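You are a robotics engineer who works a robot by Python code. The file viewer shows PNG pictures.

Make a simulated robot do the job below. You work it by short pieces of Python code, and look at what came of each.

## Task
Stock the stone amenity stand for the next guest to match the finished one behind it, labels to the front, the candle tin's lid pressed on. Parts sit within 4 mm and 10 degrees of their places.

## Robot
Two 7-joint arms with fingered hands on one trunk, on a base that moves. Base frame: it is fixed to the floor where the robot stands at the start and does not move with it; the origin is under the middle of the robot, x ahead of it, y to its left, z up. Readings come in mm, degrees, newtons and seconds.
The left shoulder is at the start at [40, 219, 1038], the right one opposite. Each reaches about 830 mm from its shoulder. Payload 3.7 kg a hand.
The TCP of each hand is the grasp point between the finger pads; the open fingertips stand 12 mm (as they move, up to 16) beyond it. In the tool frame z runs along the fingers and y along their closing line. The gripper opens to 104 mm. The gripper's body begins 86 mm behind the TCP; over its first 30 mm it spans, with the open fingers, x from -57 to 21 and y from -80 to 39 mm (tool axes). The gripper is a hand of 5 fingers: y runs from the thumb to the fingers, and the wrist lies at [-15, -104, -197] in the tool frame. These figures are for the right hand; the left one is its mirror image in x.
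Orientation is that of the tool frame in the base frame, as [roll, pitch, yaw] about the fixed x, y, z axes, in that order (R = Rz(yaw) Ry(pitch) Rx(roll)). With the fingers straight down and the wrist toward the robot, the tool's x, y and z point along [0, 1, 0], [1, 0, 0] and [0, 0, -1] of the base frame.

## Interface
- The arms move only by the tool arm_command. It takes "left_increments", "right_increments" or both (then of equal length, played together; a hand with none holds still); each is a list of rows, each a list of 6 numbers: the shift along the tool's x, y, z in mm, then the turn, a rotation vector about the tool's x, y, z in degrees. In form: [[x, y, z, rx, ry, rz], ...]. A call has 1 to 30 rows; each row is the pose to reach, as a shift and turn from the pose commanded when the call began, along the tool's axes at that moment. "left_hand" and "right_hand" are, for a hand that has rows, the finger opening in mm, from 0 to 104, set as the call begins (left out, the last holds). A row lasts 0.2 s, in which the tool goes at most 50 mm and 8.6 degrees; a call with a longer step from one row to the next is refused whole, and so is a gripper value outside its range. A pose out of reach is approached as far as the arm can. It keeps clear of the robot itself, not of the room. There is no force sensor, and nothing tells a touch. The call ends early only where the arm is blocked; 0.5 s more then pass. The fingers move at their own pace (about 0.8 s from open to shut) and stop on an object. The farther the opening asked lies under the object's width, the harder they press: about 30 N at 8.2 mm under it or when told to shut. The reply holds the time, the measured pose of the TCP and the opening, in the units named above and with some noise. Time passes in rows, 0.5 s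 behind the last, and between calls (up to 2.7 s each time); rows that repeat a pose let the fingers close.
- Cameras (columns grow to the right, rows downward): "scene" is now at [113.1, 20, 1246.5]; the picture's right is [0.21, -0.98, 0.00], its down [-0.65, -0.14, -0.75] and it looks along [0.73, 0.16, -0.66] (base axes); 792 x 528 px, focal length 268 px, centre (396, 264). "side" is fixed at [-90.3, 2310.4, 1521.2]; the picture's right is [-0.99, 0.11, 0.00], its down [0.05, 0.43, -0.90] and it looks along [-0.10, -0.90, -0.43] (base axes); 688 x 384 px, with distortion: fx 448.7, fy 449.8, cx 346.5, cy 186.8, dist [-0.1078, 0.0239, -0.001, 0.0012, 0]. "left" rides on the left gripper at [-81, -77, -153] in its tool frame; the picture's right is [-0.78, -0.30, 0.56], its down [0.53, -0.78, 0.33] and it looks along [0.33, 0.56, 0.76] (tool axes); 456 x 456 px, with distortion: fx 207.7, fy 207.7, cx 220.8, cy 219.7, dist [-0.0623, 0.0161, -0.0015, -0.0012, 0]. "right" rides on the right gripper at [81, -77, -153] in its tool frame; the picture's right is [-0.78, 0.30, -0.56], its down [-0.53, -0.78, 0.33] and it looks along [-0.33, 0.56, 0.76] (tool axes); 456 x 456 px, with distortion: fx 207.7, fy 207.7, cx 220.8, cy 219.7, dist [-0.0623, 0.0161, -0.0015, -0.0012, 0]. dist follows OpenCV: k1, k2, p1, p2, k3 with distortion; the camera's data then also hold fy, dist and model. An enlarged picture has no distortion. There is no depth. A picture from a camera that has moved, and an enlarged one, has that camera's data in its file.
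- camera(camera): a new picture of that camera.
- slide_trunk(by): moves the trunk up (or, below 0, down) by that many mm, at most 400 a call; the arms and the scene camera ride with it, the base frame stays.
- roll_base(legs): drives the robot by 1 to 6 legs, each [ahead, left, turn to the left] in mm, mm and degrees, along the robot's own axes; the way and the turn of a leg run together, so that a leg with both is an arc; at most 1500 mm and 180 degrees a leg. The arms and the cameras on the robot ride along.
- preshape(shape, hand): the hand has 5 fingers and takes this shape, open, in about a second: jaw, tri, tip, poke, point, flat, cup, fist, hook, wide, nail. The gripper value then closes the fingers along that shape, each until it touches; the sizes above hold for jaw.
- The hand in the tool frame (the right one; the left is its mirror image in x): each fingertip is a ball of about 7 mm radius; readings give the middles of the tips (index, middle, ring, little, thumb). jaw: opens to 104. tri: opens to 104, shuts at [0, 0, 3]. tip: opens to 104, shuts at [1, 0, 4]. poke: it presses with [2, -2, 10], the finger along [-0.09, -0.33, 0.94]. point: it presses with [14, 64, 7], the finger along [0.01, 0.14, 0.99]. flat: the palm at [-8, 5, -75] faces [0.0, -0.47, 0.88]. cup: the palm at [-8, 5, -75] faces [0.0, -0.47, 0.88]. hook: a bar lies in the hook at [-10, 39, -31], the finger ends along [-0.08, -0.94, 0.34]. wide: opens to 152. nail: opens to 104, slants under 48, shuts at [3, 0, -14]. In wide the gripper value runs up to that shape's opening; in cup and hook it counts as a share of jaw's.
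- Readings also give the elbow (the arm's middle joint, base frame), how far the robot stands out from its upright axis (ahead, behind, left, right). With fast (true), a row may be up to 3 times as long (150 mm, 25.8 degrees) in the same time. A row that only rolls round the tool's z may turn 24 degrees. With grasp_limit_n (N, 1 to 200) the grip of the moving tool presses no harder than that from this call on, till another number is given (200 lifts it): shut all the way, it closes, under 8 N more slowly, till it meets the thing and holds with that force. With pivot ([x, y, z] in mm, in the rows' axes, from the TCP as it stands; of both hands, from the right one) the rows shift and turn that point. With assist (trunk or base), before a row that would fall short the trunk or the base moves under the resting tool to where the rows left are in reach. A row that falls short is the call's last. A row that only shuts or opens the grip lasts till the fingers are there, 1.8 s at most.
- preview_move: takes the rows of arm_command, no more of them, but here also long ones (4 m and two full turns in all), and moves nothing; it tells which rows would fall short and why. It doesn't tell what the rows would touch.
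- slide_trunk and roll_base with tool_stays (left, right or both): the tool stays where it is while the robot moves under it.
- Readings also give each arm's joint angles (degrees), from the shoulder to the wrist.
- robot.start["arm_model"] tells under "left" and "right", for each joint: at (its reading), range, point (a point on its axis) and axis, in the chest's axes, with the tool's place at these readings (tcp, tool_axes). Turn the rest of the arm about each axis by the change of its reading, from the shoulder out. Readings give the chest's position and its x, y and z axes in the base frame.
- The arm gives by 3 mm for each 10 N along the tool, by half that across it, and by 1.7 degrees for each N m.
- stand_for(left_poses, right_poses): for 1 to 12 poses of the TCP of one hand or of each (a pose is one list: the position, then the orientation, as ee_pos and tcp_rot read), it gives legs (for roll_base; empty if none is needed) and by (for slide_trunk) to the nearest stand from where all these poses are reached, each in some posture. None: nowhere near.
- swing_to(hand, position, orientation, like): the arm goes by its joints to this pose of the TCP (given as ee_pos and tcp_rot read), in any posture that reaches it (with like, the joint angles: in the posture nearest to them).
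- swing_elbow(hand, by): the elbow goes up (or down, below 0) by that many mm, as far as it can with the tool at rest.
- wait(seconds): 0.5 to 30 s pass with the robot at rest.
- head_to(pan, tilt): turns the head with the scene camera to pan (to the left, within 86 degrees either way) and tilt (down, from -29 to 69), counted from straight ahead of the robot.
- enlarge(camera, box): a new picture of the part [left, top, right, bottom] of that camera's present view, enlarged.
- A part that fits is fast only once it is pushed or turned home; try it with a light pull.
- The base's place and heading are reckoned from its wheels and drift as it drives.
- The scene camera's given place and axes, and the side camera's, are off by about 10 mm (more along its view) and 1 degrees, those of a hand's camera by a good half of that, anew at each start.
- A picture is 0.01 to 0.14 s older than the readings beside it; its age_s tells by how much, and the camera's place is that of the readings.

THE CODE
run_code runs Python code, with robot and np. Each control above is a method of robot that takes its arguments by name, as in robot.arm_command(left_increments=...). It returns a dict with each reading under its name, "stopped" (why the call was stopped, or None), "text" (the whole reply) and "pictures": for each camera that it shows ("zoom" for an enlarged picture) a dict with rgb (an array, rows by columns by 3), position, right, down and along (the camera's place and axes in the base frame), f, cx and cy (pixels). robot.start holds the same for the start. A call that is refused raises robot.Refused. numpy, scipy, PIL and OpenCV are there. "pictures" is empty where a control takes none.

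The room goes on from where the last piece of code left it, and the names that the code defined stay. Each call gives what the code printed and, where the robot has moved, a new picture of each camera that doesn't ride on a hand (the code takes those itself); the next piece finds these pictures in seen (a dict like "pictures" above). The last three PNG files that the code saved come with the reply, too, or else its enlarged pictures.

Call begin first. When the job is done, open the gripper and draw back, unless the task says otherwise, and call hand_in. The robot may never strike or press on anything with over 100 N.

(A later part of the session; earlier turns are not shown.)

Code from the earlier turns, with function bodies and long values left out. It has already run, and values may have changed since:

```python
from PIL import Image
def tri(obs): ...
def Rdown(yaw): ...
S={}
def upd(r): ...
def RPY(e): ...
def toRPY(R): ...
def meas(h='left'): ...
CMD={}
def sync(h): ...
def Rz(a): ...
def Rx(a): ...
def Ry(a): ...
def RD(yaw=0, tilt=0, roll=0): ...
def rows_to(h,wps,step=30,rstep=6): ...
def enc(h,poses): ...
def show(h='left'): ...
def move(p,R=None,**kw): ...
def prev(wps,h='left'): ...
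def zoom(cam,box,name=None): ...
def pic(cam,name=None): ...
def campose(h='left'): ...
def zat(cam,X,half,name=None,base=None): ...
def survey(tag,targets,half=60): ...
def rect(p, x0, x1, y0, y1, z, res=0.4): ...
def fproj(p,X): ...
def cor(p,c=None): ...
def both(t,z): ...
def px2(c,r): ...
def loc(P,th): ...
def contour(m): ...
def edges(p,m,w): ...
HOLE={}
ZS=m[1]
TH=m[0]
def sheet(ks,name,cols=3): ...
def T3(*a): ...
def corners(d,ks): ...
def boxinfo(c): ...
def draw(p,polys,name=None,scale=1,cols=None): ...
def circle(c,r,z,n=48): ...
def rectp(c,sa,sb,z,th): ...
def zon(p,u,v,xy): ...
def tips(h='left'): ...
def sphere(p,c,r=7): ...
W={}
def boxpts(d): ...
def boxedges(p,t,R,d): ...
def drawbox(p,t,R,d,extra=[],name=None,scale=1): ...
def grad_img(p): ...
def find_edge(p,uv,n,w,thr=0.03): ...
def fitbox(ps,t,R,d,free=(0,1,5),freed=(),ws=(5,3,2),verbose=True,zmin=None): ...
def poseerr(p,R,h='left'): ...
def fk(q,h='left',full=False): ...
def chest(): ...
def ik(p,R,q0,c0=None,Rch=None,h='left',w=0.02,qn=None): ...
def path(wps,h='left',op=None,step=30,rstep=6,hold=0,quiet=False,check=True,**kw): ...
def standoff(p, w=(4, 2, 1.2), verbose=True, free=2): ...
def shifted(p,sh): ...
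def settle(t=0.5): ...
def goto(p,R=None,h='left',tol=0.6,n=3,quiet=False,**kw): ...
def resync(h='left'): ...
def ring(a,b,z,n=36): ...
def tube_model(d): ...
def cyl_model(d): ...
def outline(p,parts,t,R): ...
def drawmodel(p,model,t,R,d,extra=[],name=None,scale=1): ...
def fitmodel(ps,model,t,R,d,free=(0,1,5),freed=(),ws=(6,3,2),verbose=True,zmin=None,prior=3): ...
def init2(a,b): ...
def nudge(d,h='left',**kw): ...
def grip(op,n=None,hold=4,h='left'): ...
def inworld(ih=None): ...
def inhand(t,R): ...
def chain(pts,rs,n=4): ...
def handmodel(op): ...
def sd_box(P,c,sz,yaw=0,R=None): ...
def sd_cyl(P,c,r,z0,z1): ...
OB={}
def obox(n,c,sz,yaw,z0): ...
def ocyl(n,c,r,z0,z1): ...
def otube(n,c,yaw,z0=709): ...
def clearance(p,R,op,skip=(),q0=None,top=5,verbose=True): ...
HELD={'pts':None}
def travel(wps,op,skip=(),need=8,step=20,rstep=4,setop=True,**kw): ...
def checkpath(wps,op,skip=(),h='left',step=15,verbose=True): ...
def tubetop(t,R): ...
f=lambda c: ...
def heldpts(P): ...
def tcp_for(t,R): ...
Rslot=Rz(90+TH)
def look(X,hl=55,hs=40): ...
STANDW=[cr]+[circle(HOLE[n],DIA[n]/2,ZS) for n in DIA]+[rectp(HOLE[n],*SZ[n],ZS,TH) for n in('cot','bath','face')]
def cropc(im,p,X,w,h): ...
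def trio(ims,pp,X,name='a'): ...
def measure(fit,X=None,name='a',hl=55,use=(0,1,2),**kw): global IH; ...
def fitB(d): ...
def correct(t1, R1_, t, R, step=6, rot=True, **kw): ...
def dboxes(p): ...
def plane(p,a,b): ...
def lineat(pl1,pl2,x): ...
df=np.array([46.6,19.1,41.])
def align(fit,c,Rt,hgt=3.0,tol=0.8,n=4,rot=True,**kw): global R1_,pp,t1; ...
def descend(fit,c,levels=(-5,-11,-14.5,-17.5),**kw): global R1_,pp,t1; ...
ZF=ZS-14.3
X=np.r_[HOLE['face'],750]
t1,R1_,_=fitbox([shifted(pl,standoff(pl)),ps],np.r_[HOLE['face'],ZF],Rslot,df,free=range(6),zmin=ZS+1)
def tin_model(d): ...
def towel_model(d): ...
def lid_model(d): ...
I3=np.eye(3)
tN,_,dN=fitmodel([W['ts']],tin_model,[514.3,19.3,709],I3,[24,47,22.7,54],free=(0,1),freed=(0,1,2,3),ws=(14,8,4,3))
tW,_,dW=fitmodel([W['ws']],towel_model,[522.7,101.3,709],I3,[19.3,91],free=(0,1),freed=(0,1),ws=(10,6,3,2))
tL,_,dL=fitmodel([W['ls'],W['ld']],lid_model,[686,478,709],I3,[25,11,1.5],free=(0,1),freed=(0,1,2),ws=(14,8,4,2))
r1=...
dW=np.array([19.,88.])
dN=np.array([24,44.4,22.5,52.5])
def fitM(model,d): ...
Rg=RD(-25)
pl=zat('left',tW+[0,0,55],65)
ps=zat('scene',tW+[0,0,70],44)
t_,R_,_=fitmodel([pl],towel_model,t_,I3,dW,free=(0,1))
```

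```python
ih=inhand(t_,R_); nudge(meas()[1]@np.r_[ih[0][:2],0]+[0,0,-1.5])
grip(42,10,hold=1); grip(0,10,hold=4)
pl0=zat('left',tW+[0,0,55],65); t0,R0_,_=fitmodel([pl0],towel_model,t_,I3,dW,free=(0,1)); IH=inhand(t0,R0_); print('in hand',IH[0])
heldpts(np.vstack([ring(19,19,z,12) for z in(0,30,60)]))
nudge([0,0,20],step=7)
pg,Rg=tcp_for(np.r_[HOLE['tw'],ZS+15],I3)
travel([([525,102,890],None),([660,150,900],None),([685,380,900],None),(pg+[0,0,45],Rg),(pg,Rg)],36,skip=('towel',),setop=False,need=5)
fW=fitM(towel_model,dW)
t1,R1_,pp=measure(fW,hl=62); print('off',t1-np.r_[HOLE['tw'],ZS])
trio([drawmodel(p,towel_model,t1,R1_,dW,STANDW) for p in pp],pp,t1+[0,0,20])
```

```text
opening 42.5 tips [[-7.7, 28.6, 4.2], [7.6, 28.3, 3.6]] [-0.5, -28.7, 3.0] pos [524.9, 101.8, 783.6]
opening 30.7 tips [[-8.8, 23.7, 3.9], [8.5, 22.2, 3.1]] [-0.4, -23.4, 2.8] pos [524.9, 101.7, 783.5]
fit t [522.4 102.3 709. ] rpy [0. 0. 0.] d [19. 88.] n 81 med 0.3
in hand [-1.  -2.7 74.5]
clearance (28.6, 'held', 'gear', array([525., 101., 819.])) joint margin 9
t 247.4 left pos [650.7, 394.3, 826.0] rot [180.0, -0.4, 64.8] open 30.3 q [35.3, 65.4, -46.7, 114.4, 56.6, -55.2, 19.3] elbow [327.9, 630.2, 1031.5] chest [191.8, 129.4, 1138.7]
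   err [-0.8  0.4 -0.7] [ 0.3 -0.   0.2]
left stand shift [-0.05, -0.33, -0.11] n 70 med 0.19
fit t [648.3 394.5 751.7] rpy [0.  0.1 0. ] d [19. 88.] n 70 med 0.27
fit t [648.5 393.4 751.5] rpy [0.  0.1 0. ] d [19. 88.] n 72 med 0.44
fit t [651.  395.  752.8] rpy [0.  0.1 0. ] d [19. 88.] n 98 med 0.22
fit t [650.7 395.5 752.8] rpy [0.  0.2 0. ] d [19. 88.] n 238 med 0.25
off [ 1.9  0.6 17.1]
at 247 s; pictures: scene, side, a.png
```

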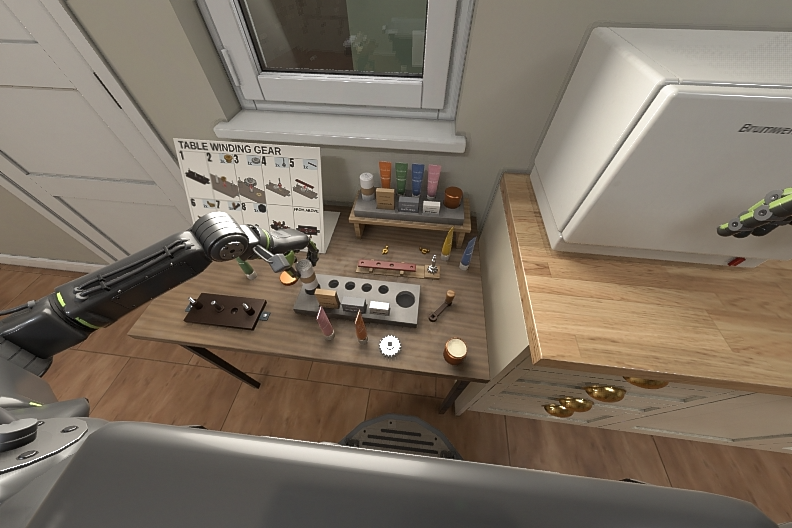

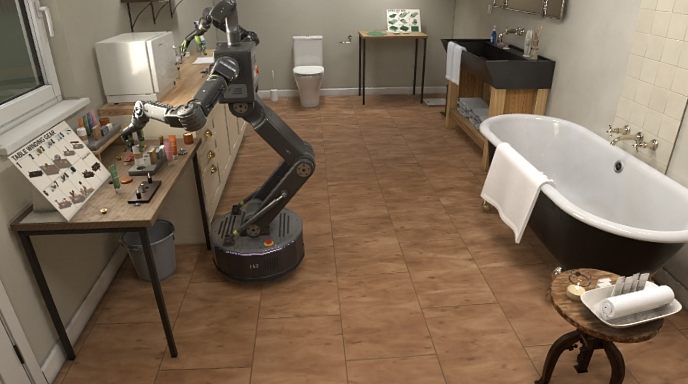

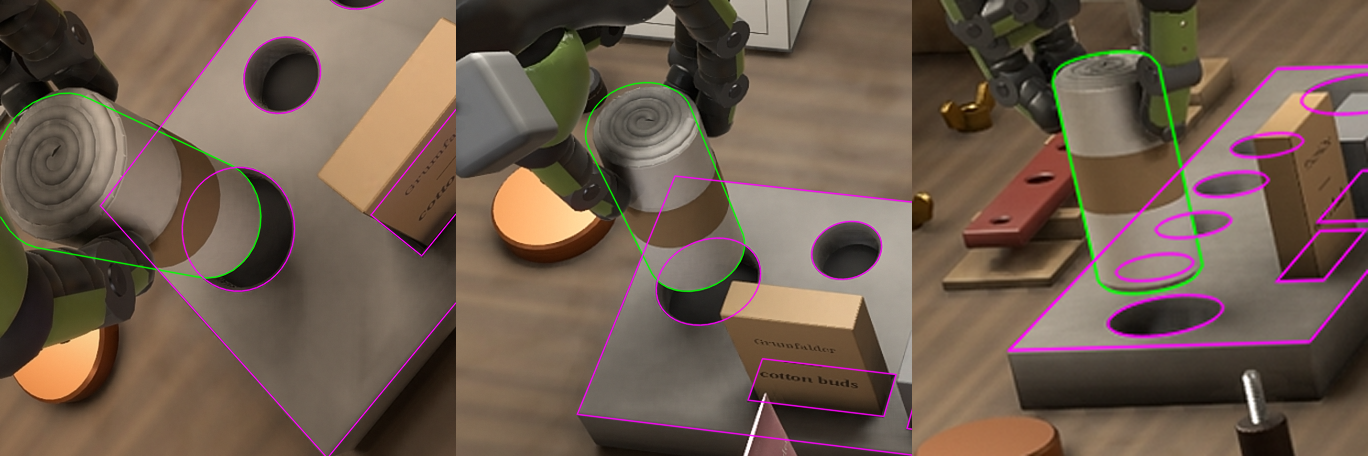

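```python
def fitM(model,d,ws=(10,5,3,2)):
    def f(ps,t,R,free=(0,1),**kw):
        fr=[i for i in free if i!=5] if model is not tube_model else list(free)
        return fitmodel(ps,model,t,R,d,free=fr,ws=ws,prior=6,**kw)
    return f
t1,R1_,d_=fitmodel(list(pp),towel_model,t1,R1_,dW,free=range(5),freed=(0,1),ws=(14,10,6,3,2),prior=6)
trio([drawmodel(p,towel_model,t1,R1_,d_,STANDW) for p in pp],pp,t1+[0,0,20])
```

```text
fit t [650.6 395.8 752.8] rpy [1.7 0.8 0. ] d [19.1 86.6] n 281 med 0.19
at 247 s; pictures: a.png
```

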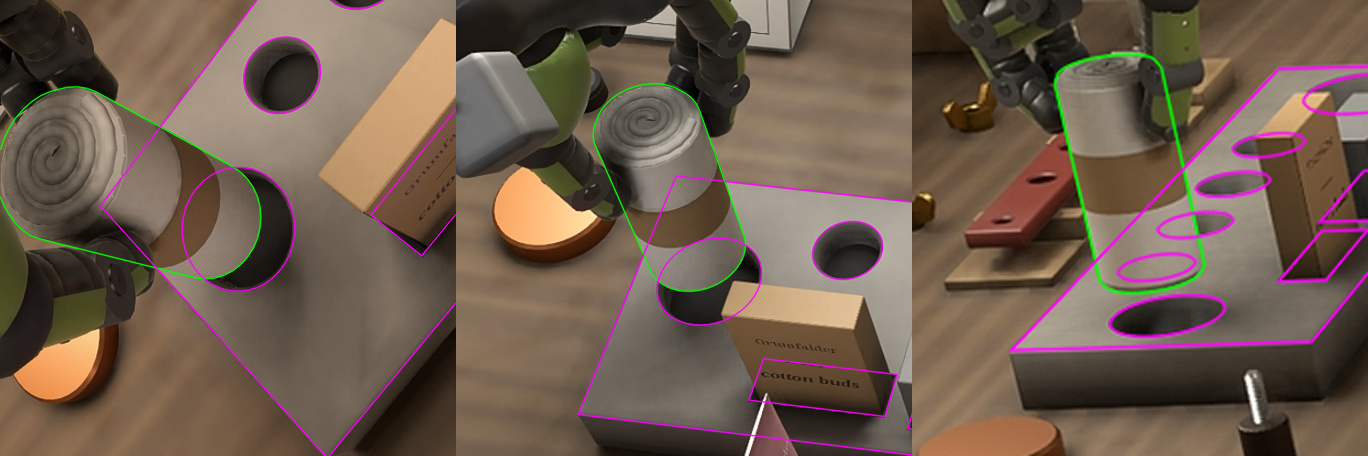

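```python
dW=np.array([19.1,87.]); IH=inhand(t1,R1_); fW=fitM(towel_model,dW,ws=(6,3,2))
if align(fW,HOLE['tw'],I3,tol=1.1,hl=62): dep=descend(fW,HOLE['tw'],levels=(-3.5,-10,-14.8),hl=62)
trio([drawmodel(p,towel_model,t1,R1_,dW,STANDW) for p in pp],pp,t1+[0,0,30])
```

```text
left stand shift [1.03, 1.36, 0.31] n 68 med 0.18
  hover off [ 0.4 -0.   4. ] rpy [0.1 0.4 0.1]
left stand shift [2.74, -0.39, -0.28] n 74 med 0.18
  aim -3.5 off [-0.6 -0.3 -4.3] rpy [-0.2  0.5  0.1] tcp z 804.6 cmd 805.1 in hand [ 0.6 -0.2 73.3] open 31.5
left stand shift [0.09, -1.55, -1.23] n 76 med 0.18
  aim -10 off [-0.7  0.  -8.5] rpy [0.1 0.3 0.1] tcp z 800.3 cmd 799.4 in hand [-1.8 -1.6 73.1] open 31.5
left stand shift [1.2, -1.76, -1.31] n 80 med 0.18
  aim -14.8 off [  0.7  -0.5 -15. ] rpy [0.1 0.4 0.1] tcp z 794.5 cmd 793.1 in hand [ 0.3 -1.4 73.8] open 31.5
at 252 s; pictures: scene, side, a.png
```

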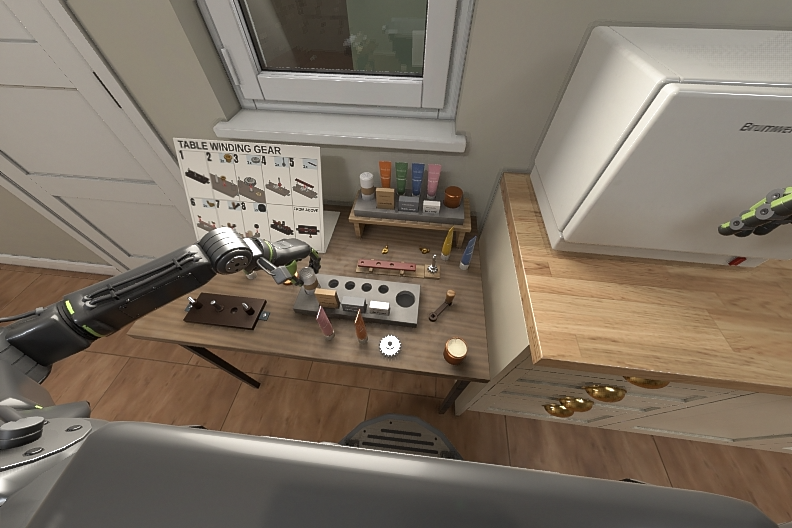

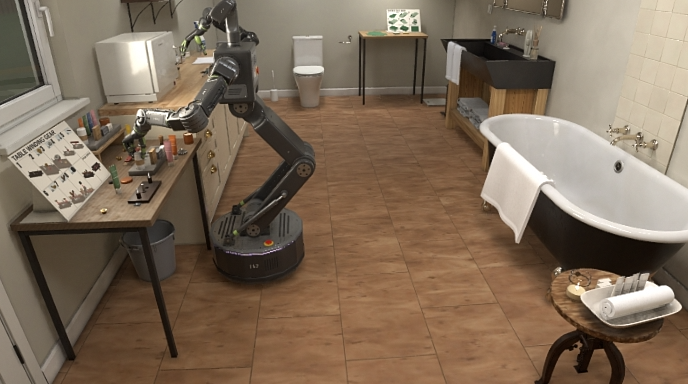

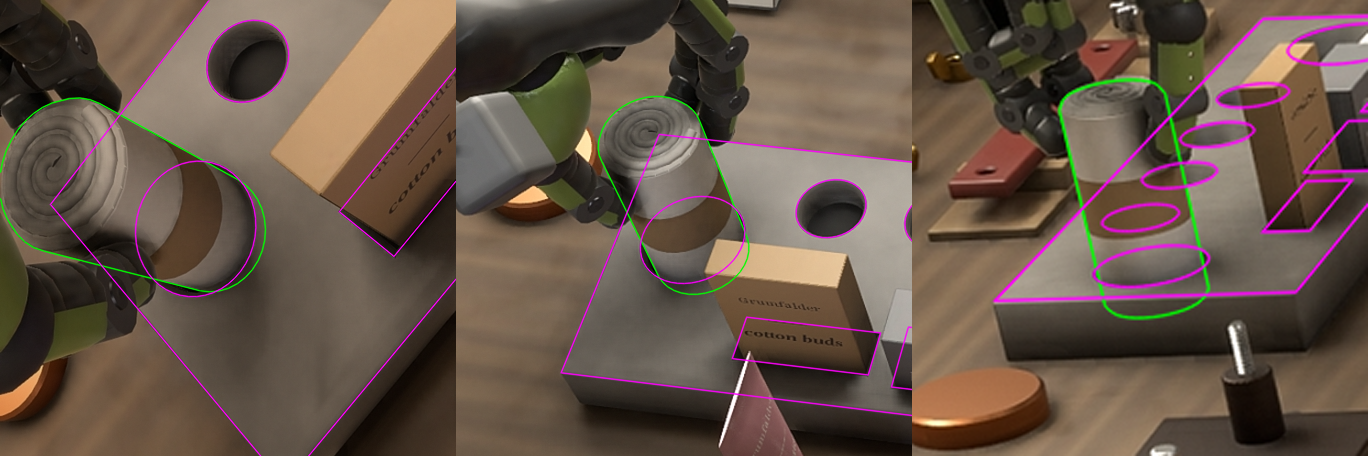

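```python
grip(40,hold=3); grip(52,hold=2)
nudge([0,0,35],step=6); HELD['pts']=None
ocyl('towel',HOLE['tw'],19,ZF,ZF+88)
resync(); Rg=RD(-40)
clearance(np.r_[tN[:2],747],Rg,64,skip=('tin',),q0=[42,21,-80,125,13,-90,64]); clearance(np.r_[HOLE['tin'],759.5],Rg,60,skip=('tin',),q0=[42,21,-70,115,33,-80,34])
travel([([655,394,890],None),([660,150,890],Rg),([520,25,860],Rg),(np.r_[tN[:2],790],Rg)],64)
settle()
pl=zat('left',tN+[0,0,35],55); t_,R_,_=fitmodel([pl],tin_model,tN,I3,dN,free=(0,1),ws=(8,4,2))
checkpath([(np.r_[t_[:2],747],Rg)],64,skip=('tin',))
goto(np.r_[t_[:2],747],Rg,step=6,n=1)
pl=zat('left',tN+[0,0,35],65); t_,R_,_=fitmodel([pl],tin_model,t_,I3,dN,free=(0,1),ws=(8,4,2)); print('in hand',inhand(t_,R_)[0])
pd=zat('side',tN+[0,0,60],32)
Image.fromarray(np.hstack([drawmodel(pl,tin_model,t_,R_,dN)[37:-37],pd['rgb']])).save('a.png')
```

```text
opening 39.4 tips [[-7.8, 27.1, 3.6], [8.9, 26.7, 3.9]] [0.5, -27.8, 3.5] pos [649.0, 395.6, 793.2]
opening 50.0 tips [[-8.0, 32.9, 4.5], [9.1, 32.6, 4.6]] [0.2, -34.3, 3.0] pos [649.0, 395.6, 793.2]
[514.  18. 747.] q [ 43.  11. -86. 111.  15. -78.  55.] ikerr 0.0 margin 33 | [(26.0, 'index', 'table'), (26.0, 'middle', 'table'), (27.0, 'thumb', 'table'), (48.1, 'forearm', 'pink'), (60.0, 'forearm', 'orange')]
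[640. 143. 760.] q [ 42.  28. -65. 105.  33. -64.  28.] ikerr 0.0 margin 39 | [(4.3, 'thumb', 'face'), (11.5, 'index', 'stand'), (11.5, 'middle', 'stand'), (12.5, 'thumb', 'stand'), (38.5, 'index', 'table')]
clearance (20.9, 'index', 'tin', array([514.,  18., 790.])) joint margin 21
t 263.2 left pos [514.6, 18.3, 788.7] rot [179.7, -0.1, 50.0] open 62.5 q [44.4, 10.2, -81.2, 115.6, 17.7, -84.3, 52.5] elbow [453.6, 385.1, 914.4] chest [190.2, 126.5, 1137.6]
   err [ 0.3  0.3 -1.3] [-0.1 -0.3 -0. ]
fit t [514.3  18.5 709. ] rpy [0. 0. 0.] d [24.  44.4 22.5 52.5] n 125 med 0.07
clearance (26.0, 'index', 'table', array([514.,  19., 747.])) joint margin 30
t 266.0 left pos [513.9, 18.8, 747.5] rot [179.7, -0.1, 50.0] open 62.5 q [40.8, 11.4, -83.7, 111.1, 13.4, -77.9, 52.4] elbow [439.7, 388.4, 903.0] chest [190.1, 126.5, 1137.7]
   left to go [ 0.4 -0.3 -0.5] [0.12, 0.29, 0.0] iters 1 off [-0.2  0.6  0.5]
fit t [514.   20.6 709. ] rpy [0. 0. 0.] d [24.  44.4 22.5 52.5] n 121 med 0.07
in hand [ 1.4 -1.3 38.5]
at 266 s; pictures: scene, side, a.png
```

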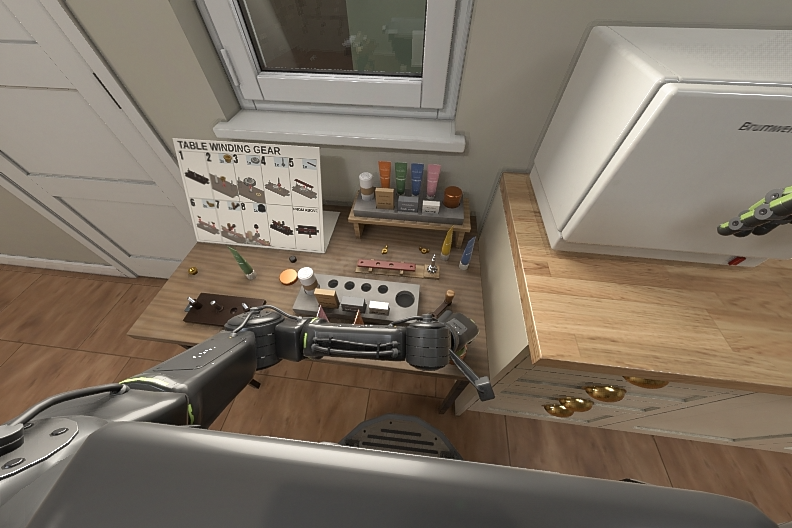

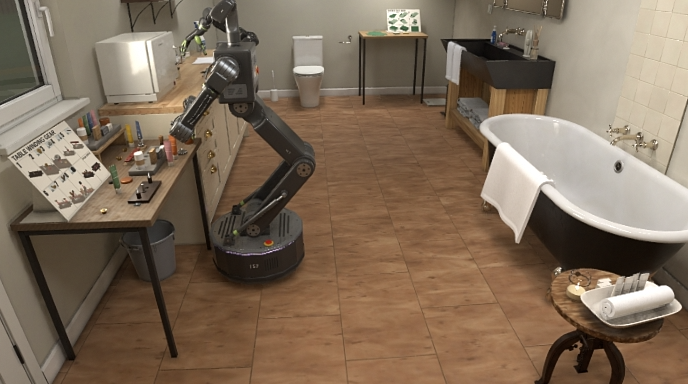

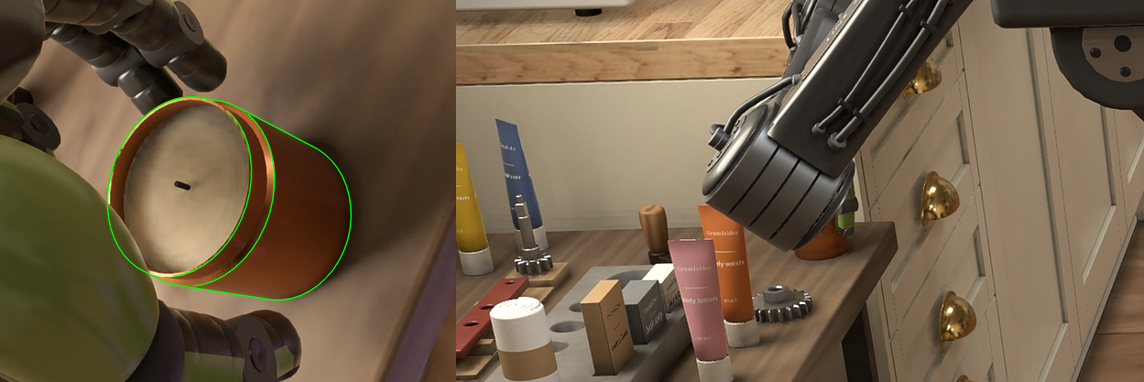

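```python
ih=inhand(t_,R_); nudge(meas()[1]@np.r_[ih[0][:2]*0.8,0])
grip(52,14,hold=1); grip(0,14,hold=4)
pl0=zat('left',tN+[0,0,35],65); t0,R0_,_=fitmodel([pl0],tin_model,t_,I3,dN,free=(0,1),ws=(8,4,2)); IH=inhand(t0,Rz(-40+85)); print('in hand',IH[0])
heldpts(np.vstack([ring(24,24,z,12) for z in(0,40)]))
nudge([0,0,20],step=7)
pg,Rg=tcp_for(np.r_[HOLE['tin'],ZS+15],I3); print(toRPY(Rg))
travel([([520,25,840],None),([590,100,845],RD(-70)),(pg+[0,0,45],Rg),(pg,Rg)],46,skip=('tin',),setop=False,need=5)
fN=fitM(tin_model,dN,ws=(8,4,2))
t1,R1_,pp=measure(fN,hl=62); print('off',t1-np.r_[HOLE['tin'],ZS])
trio([drawmodel(p,tin_model,t1,R1_,dN,STANDW) for p in pp],pp,t1+[0,0,20])
```

```text
opening 51.6 tips [[-7.7, 33.0, 4.1], [9.2, 33.1, 4.2]] [0.0, -33.7, 3.7] pos [513.7, 21.4, 747.3]
opening 40.5 tips [[-8.8, 27.5, 3.8], [8.1, 26.9, 4.1]] [0.4, -27.9, 3.0] pos [513.8, 21.5, 747.1]
fit t [513.   19.2 709. ] rpy [0. 0. 0.] d [24.  44.4 22.5 52.5] n 116 med 0.12
in hand [-2.3  0.6 38.1]
[179.7  -0.1   5. ]
clearance (24.7, 'held', 'face', array([643., 144., 789.])) joint margin 24
t 275.0 left pos [642.5, 144.4, 790.5] rot [179.8, -0.3, 4.9] open 40.1 q [55.2, 29.6, -69.0, 92.5, 79.4, -60.5, -33.1] elbow [470.0, 488.9, 981.7] chest [192.3, 127.4, 1137.8]
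   err [-0.  -0.1  1.3] [ 0.  -0.4 -0.1]
left stand shift [1.18, -1.6, -1.04] n 42 med 0.13
fit t [641.9 142.7 750.8] rpy [ 0.1 -0.2 -0.1] d [24.  44.4 22.5 52.5] n 115 med 0.08
fit t [640.7 143.2 752.4] rpy [ 0.1 -0.2 -0.1] d [24.  44.4 22.5 52.5] n 130 med 0.18
fit t [640.8 143.4 752.7] rpy [ 0.1 -0.2 -0.1] d [24.  44.4 22.5 52.5] n 132 med 0.46
fit t [640.9 143.2 752.4] rpy [ 0.  -0.3 -0.1] d [24.  44.4 22.5 52.5] n 365 med 0.24
off [ 0.4  0.3 16.7]
at 275 s; pictures: scene, side, a.png
```

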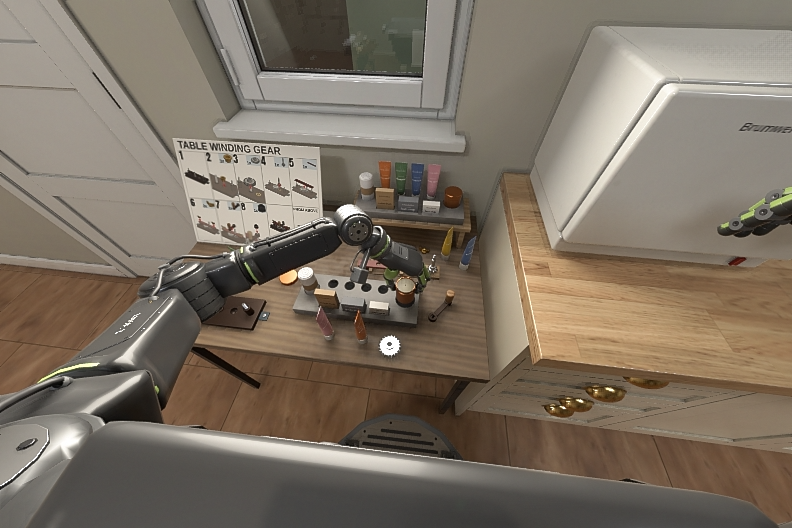

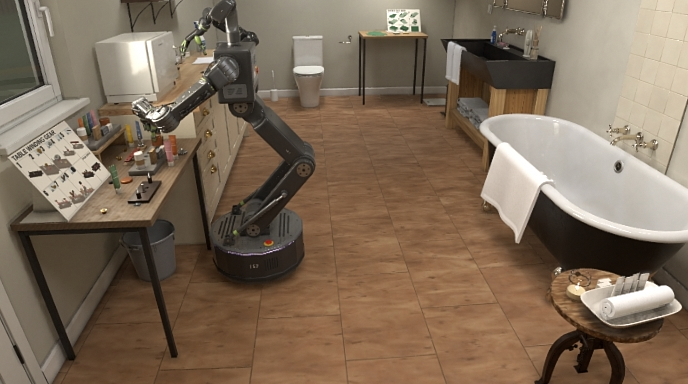

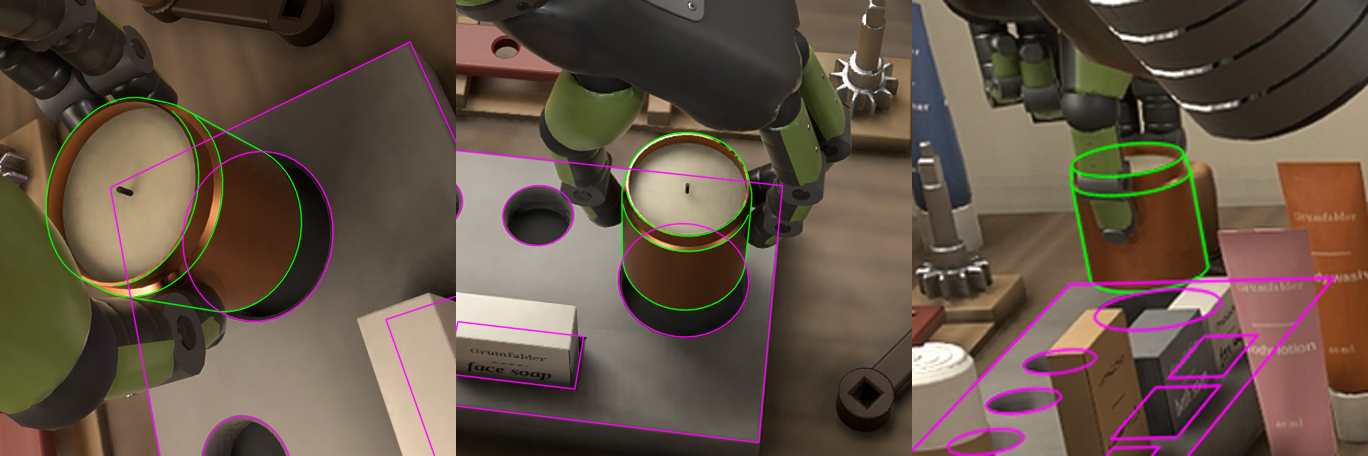

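```python
if align(fN,HOLE['tin'],I3,tol=1.0,hl=62,rot=False): dep=descend(fN,HOLE['tin'],levels=(-3.5,-10,-14.8),hl=62)
trio([drawmodel(p,tin_model,t1,R1_,dN,STANDW) for p in pp],pp,t1+[0,0,30])
```

```text
left stand shift [-0.88, -1.73, -0.34] n 33 med 0.12
  hover off [-0.2  1.1  2.7] rpy [-0.1 -0.4 -0.1]
left stand shift [-0.87, -1.56, 0.23] n 34 med 0.1
  hover off [0.1 0.1 3.3] rpy [ 0.1 -0.5 -0.1]
left stand shift [-0.25, -0.98, -0.14] n 37 med 0.1
  aim -3.5 off [ 0.2  1.2 -1.9] rpy [ 1.1 -0.4 -0.1] tcp z 771.0 cmd 769.0 in hand [-1.3  0.2 37.2] open 40.1
left stand shift [-0.33, -0.32, 1.15] n 35 med 0.13
  aim -10 off [ -0.5   0.9 -11.6] rpy [ 1.5  0.1 -0.1] tcp z 761.2 cmd 760.9 in hand [-2.7 -0.8 37.1] open 39.9
left stand shift [-0.59, -0.44, 1.09] n 33 med 0.13
  aim -14.8 off [ -0.7   0.  -13.6] rpy [ 0.1  0.2 -0.1] tcp z 759.8 cmd 757.8 in hand [-2.8 -0.5 37.7] open 40.0
at 280 s; pictures: scene, side, a.png
```

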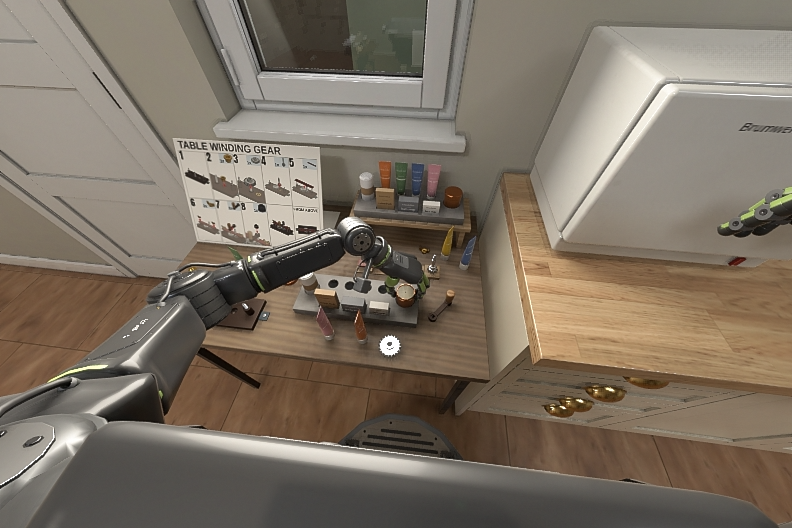

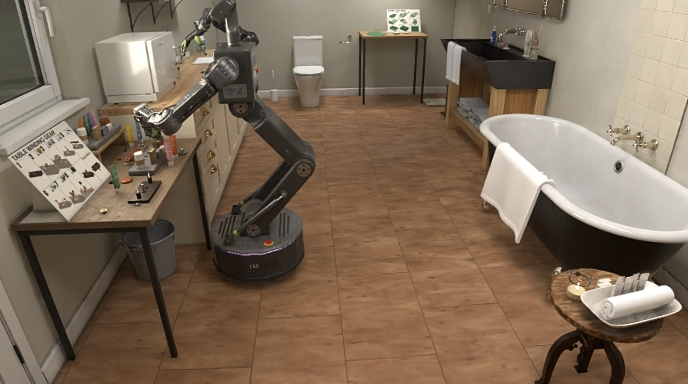

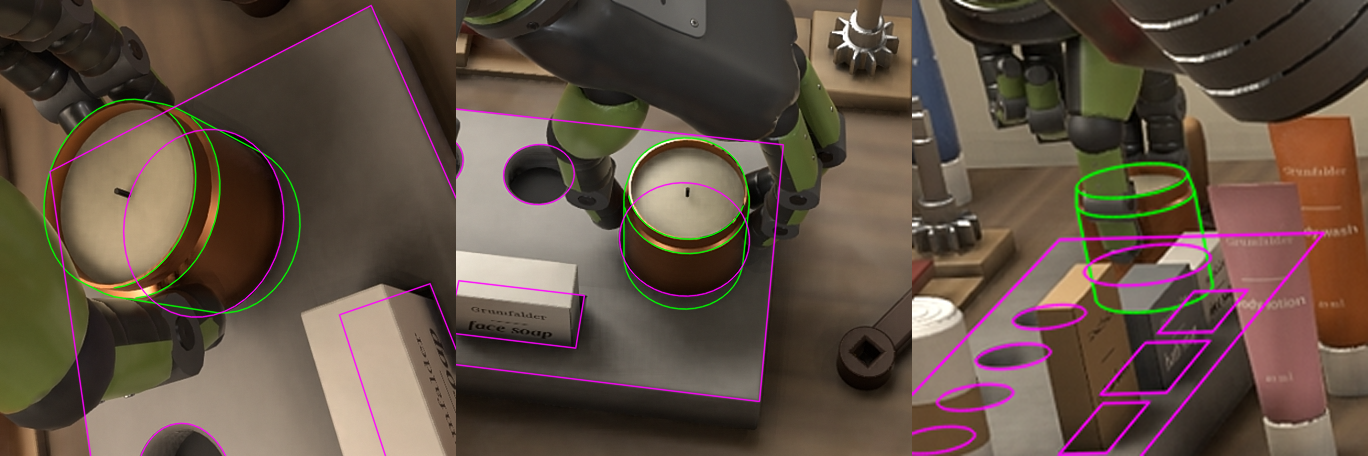

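```python
grip(50,hold=3); grip(62,hold=2)
nudge([0,0,35],step=6); HELD['pts']=None
ocyl('tin',HOLE['tin'],24,ZF,ZF+53)
resync()
travel([([642,144,850],None)],62); settle()
X=np.r_[HOLE['tin'],755]; pl,ps,pd=look(X,45,24); pl=shifted(pl,standoff(zat('left',X,70),free=3)); tN1,_,_=fitmodel([pl,ps,pd],tin_model,np.r_[HOLE['tin'],ZF],I3,dN,free=(0,1,2),zmin=ZS+1,ws=(6,3,2)); print(tN1-np.r_[HOLE['tin'],ZS])
trio([drawmodel(p,tin_model,tN1,I3,dN) for p in (pl,ps,pd)],(pl,ps,pd),X,'b')
ocyl('lid',tL,25.3,709,721)
Rg=RD(-35)
clearance(np.r_[tL[:2],721],Rg,64,skip=('lid','table'),q0=[35,65,-46,114,56,-55,19])
travel([([680,300,880],RD(-50)),([691,481,870],Rg),([691,481,765],Rg)],64); settle()
pl=zat('left',tL,45); ps=zat('scene',tL,22); pd=zat('side',tL,22)
t_,_,dL=fitmodel([pl],lid_model,tL,I3,[25.2,11.5,1.3],free=(0,1),freed=(0,1,2),ws=(10,5,3,2))
fitmodel([ps],lid_model,tL,I3,[25.2,11.5,1.3],free=(0,1),freed=(0,1,2),ws=(10,5,3,2))
trio([drawmodel(p,lid_model,t_,I3,dL) for p in (pl,ps,pd)],(pl,ps,pd),tL)
```

```text
opening 50.0 tips [[-9.6, 31.2, 4.0], [7.6, 32.5, 4.0]] [-0.8, -33.0, 2.3] pos [643.3, 141.4, 758.2]
opening 61.0 tips [[-8.6, 37.7, 3.8], [7.6, 37.6, 4.5]] [-0.1, -38.9, 2.9] pos [643.3, 141.4, 758.2]
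clearance (23.8, 'index', 'tin', array([641., 144., 807.])) joint margin 47
t 285.5 left pos [644.5, 143.8, 851.6] rot [179.7, -0.3, 4.9] open 61.0 q [61.0, 30.5, -66.9, 96.8, 82.5, -65.8, -28.0] elbow [484.2, 495.0, 1009.5] chest [192.3, 127.4, 1138.1]
   err [ 2.5 -0.2  1.6] [-0.1 -0.  -0. ]
left stand shift [-0.04, -0.21, 1.08] n 78 med 0.16
fit t [640.3 142.8 720.8] rpy [0. 0. 0.] d [24.  44.4 22.5 52.5] n 279 med 0.17
[ -0.2  -0.1 -14.9]
[692. 481. 721.] q [ 29.  58. -42.  82.  81. -44. -30.] ikerr 0.0 margin 62 | [(15.2, 'middle', 'knob'), (18.2, 'wrist', 'green'), (22.7, 'palm', 'green'), (25.2, 'index', 'stand'), (29.5, 'ring', 'knob')]
clearance (33.2, 'index', 'stand', array([691., 481., 765.])) joint margin 38
t 291.9 left pos [692.0, 478.8, 763.2] rot [-179.9, 0.2, 54.8] open 63.6 q [42.9, 65.1, -59.0, 87.4, 86.6, -41.6, -23.5] elbow [343.7, 630.0, 1032.6] chest [191.3, 128.2, 1138.3]
   err [ 1.  -2.2 -1.8] [-0.1  0.2 -0.2]
fit t [691.3 481.3 709. ] rpy [0. 0. 0.] d [25.4 11.6  1.6] n 75 med 0.06
fit t [691.7 481.2 709. ] rpy [0. 0. 0.] d [25.4 11.8  1.5] n 77 med 0.06
at 292 s; pictures: scene, side, b.png, a.png
```

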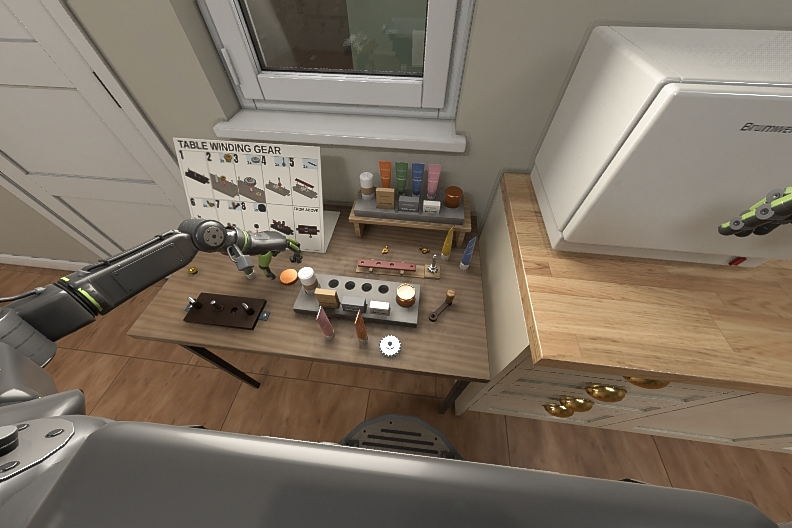

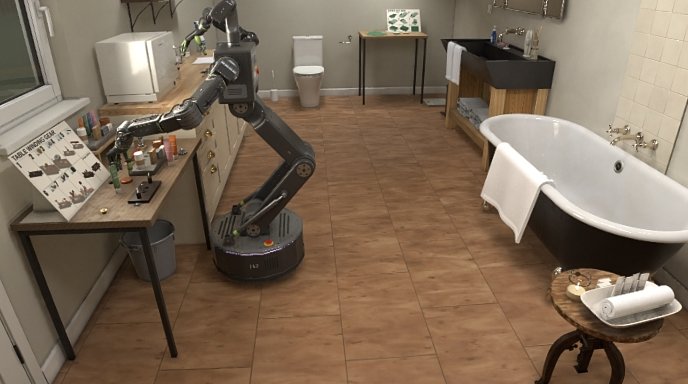

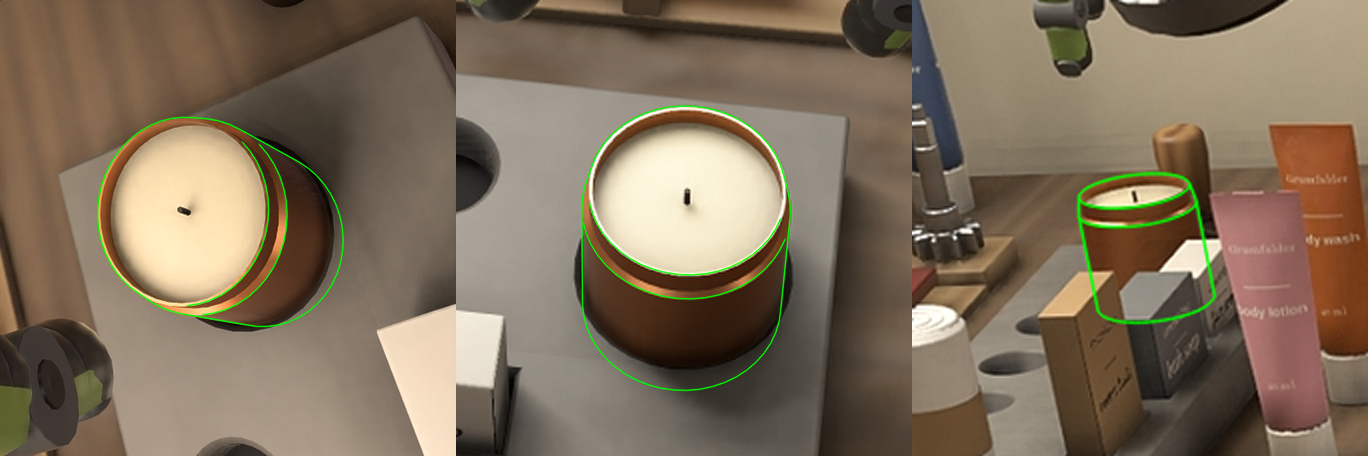

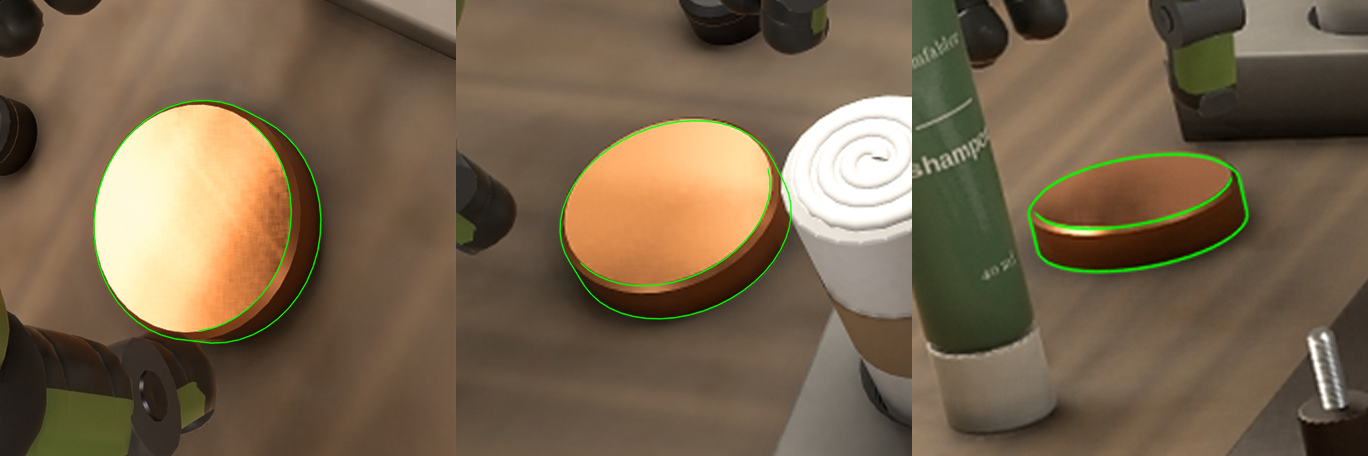

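```python
dL=np.array([25.4,11.7,1.5]); tL=np.array([691.4,481.3,709]); Rg=RD(-31)
checkpath([(np.r_[tL[:2],735],Rg),(np.r_[tL[:2],721],Rg)],64,skip=('lid','table'))
goto(np.r_[tL[:2],736],Rg,step=6,n=2)
goto(np.r_[tL[:2],722.5],Rg,step=3,n=1)
pl=zat('left',tL,60); ps=zat('scene',tL+[0,0,10],26); pd=zat('side',tL,22)
t_,_,_=fitmodel([pl],lid_model,tL,I3,dL,free=(0,1,2),ws=(10,5,3,2)); print('in hand',inhand(t_,I3)[0])
tp=tips()
trio([drawmodel(p,lid_model,t_ if p is pl else tL,I3,dL,[sphere(p,tp[i]) for i in(0,1,4)]) for p in (pl,ps,pd)],(pl,ps,pd),tL)
```

```text
clearance (12.1, 'middle', 'knob', array([691., 481., 721.])) joint margin 57
t 295.6 left pos [691.6, 483.0, 734.3] rot [180.0, 0.0, 58.7] open 63.6 q [40.1, 63.9, -59.9, 86.0, 82.3, -37.0, -18.6] elbow [341.6, 622.8, 1024.4] chest [191.2, 128.2, 1138.3]
   left to go [-0.2 -1.7  1.7] [0.0, 0.0, 0.3] iters 2 off [-1.8  1.8  0. ]
t 296.8 left pos [691.5, 481.0, 722.3] rot [-179.9, 0.0, 58.7] open 63.6 q [39.2, 62.7, -60.1, 84.2, 82.5, -35.8, -20.0] elbow [339.9, 620.8, 1018.8] chest [191.4, 128.2, 1138.3]
   left to go [-0.1  0.3  0.2] [-0.05, -0.09, 0.3] iters 0 off [-1.8  1.8  0. ]
fit t [690.4 481.8 708.9] rpy [0. 0. 0.] d [25.4 11.7  1.5] n 77 med 0.06
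in hand [ 0.1 -1.3 13.4]
at 297 s; pictures: scene, side, a.png
```

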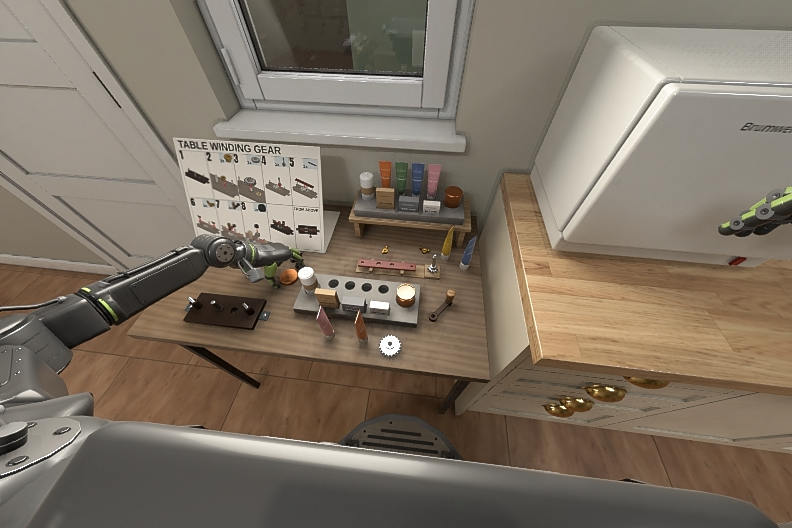

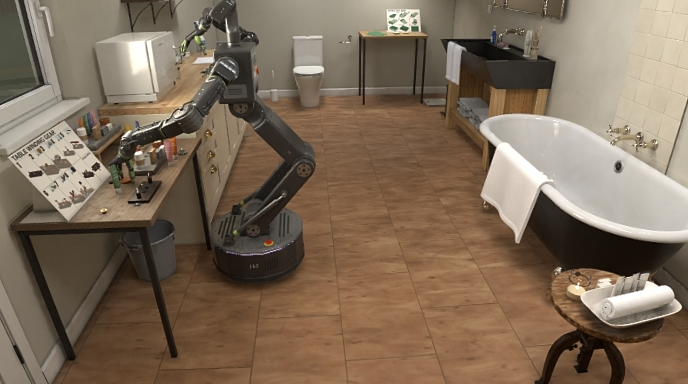

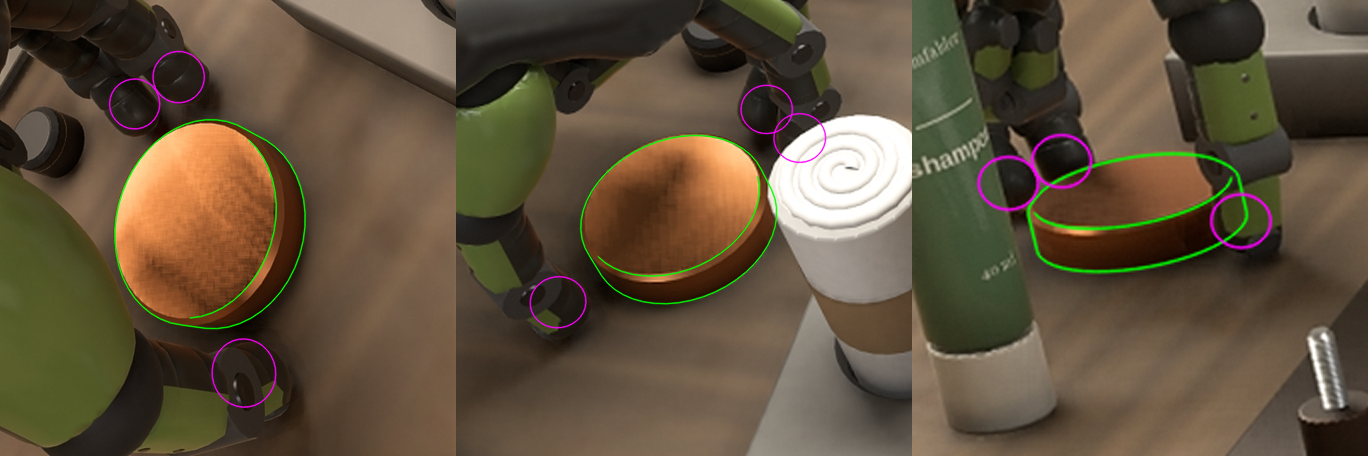

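```python
nudge(meas()[1]@np.array([0,-0.6,0])+[0,0,-0.8]); print(S['left_ee_pos'])
grip(54,12,hold=1); grip(0,12,hold=4)
pl0=zat('left',tL,60); t0,R0_,_=fitmodel([pl0],lid_model,t_,I3,dL,free=(0,1,2,3,4),ws=(10,5,3,2)); IH=inhand(t0,R0_@Rz(-31+85)); print('in hand',IH[0])
nudge([0,0,12],step=3); nudge([0,0,25],step=8,quiet=False)
X=inworld()[0]; pl=zat('left',X,60); ps=zat('scene',X+[0,0,10],26); pd=zat('side',X,22)
fL=fitM(lid_model,dL,ws=(8,4,2))
fL([pl],*inworld(),free=range(5))
t1,R1_,_=fL([pl,ps,pd],*inworld(),free=range(5)); print(inworld()[0])
trio([drawmodel(p,lid_model,t1,R1_,dL) for p in (pl,ps,pd)],(pl,ps,pd),X)
```

```text
[691.9, 481.2, 721.9]
opening 52.1 tips [[-8.3, 32.8, 4.3], [8.8, 32.4, 3.9]] [-0.2, -34.3, 2.7] pos [690.1, 482.3, 721.4]
opening 44.4 tips [[-9.3, 29.1, 4.4], [9.4, 28.7, 3.1]] [0.3, -29.4, 2.3] pos [690.4, 482.5, 721.3]
fit t [689.1 481.7 708.9] rpy [-0.3 -0.8  0. ] d [25.4 11.7  1.5] n 73 med 0.06
in hand [-1.4 -0.7 12.3]
t 303.2 left pos [691.0, 482.2, 757.3] rot [-179.8, 0.0, 58.7] open 43.6 q [41.3, 65.5, -58.7, 88.4, 82.2, -39.6, -17.1] elbow [338.4, 629.4, 1034.5] chest [192.0, 129.3, 1137.8]
   err [ 2.  -1.2 -1.4] [-0.1  0.4 -0.5]
fit t [689.3 481.7 745.1] rpy [-0.7 -0.9 53.9] d [25.4 11.7  1.5] n 74 med 0.06
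fit t [690.  481.3 744.4] rpy [-1.  -1.  53.9] d [25.4 11.7  1.5] n 221 med 0.15
[689.6 481.4 745. ]
at 303 s; pictures: scene, side, a.png
```

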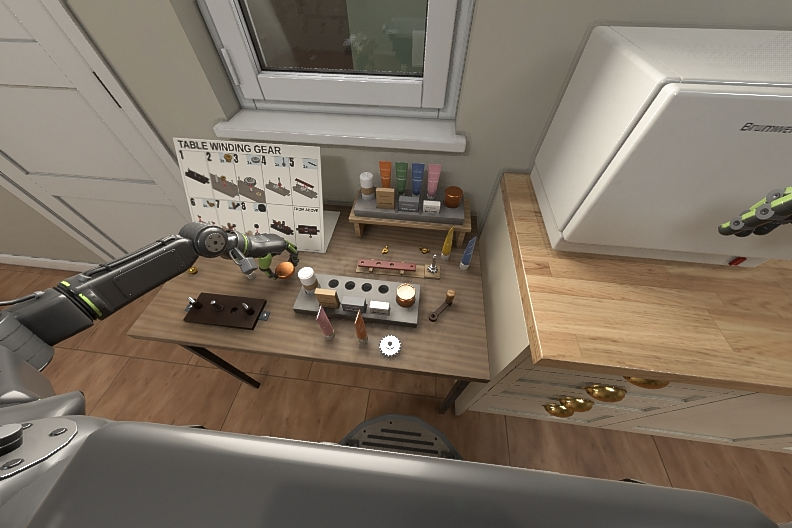

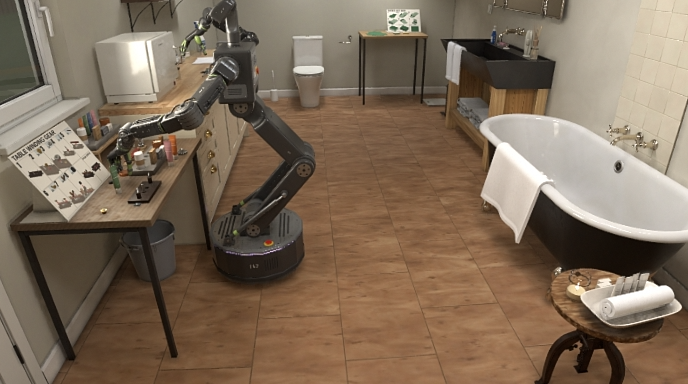

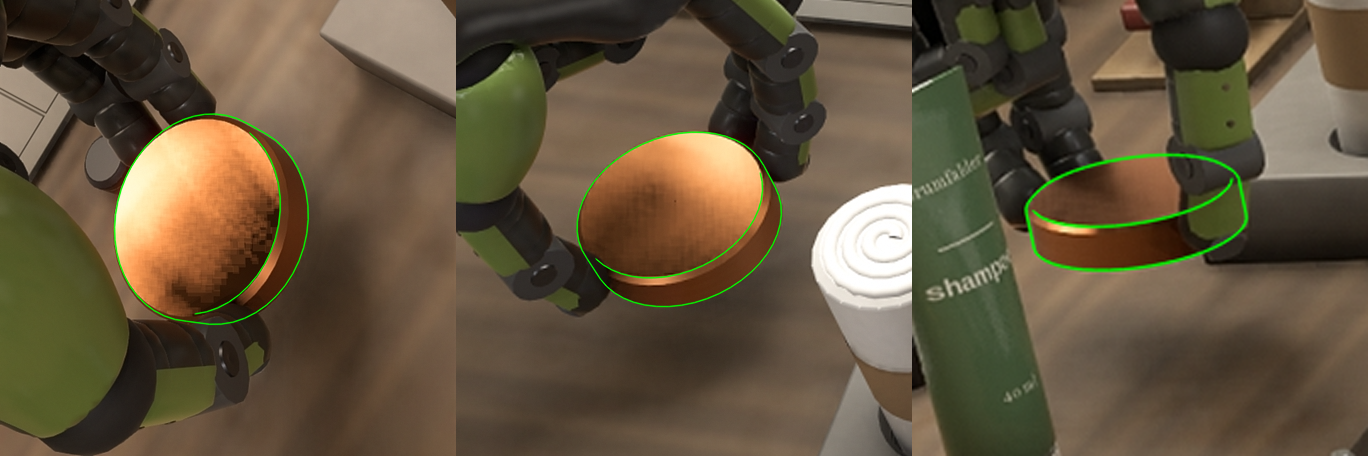

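```python
IH=inhand(t1,R1_); heldpts(ring(25,25,0,12)); del OB['lid']
ZR=tN1[2]+dN[3]; cT=tN1[:2].copy()
pg,Rg=tcp_for(np.r_[cT,ZR+10],I3); print(toRPY(Rg))
travel([([692,478,860],None),([690,300,865],RD(-55)),(pg+[0,0,45],Rg),(pg,Rg)],48,setop=False,need=5)
def lidlook(tinfit=True):
    global IH,t1,R1_,pp
    X=np.r_[cT,ZR]; pl=zat('left',X,60); ps=zat('scene',X,24); pd=zat('side',X,22); wide=zat('left',X+[0,20,-30],90)
    sh=standoff(wide,free=3,w=(4,2,1.2,1.2)); pl=shifted(pl,sh); pp=(pl,ps,pd)
    t0,R0_=inworld()
    t1,R1_,_=fL(list(pp),t0,R0_,free=range(5),verbose=False); IH=inhand(t1,R1_)
    print('lid off',t1-np.r_[cT,ZR],'rpy',toRPY(R1_),'tcp',S['left_ee_pos'],'cmd z',round(CMD['left'][0][2],1),'open',S['left_opening'],'in hand',IH[0])
    ex=[circle(cT,22.5,ZR),circle(cT,24,tN1[2]+dN[1])]
    trio([drawmodel(p,lid_model,t1,R1_,dL,ex) for p in pp],pp,X); trio([p['rgb'] for p in pp],pp,X,'b')
lidlook()
```

```text
[-178.7    0.9    4.8]
clearance (7.9, 'held', 'tin', array([642., 142., 796.])) joint margin 42
t 309.6 left pos [641.5, 144.6, 796.3] rot [-178.6, 0.7, 5.0] open 43.2 q [56.1, 28.8, -68.6, 92.5, 79.0, -63.1, -31.3] elbow [477.2, 484.6, 983.2] chest [191.8, 127.2, 1138.8]
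   err [1.6 0.6 0.1] [-0.1  0.1  0. ]
left stand shift [0.88, 0.24, 0.75] n 87 med 0.11
lid off [-1.4  1.3 11.7] rpy [-2.9  0.1  0.2] tcp [641.5, 144.6, 796.3] cmd z 796.2 open 43.2 in hand [-2.5  0.6 11.3]
at 310 s; pictures: scene, side, a.png, b.png
```

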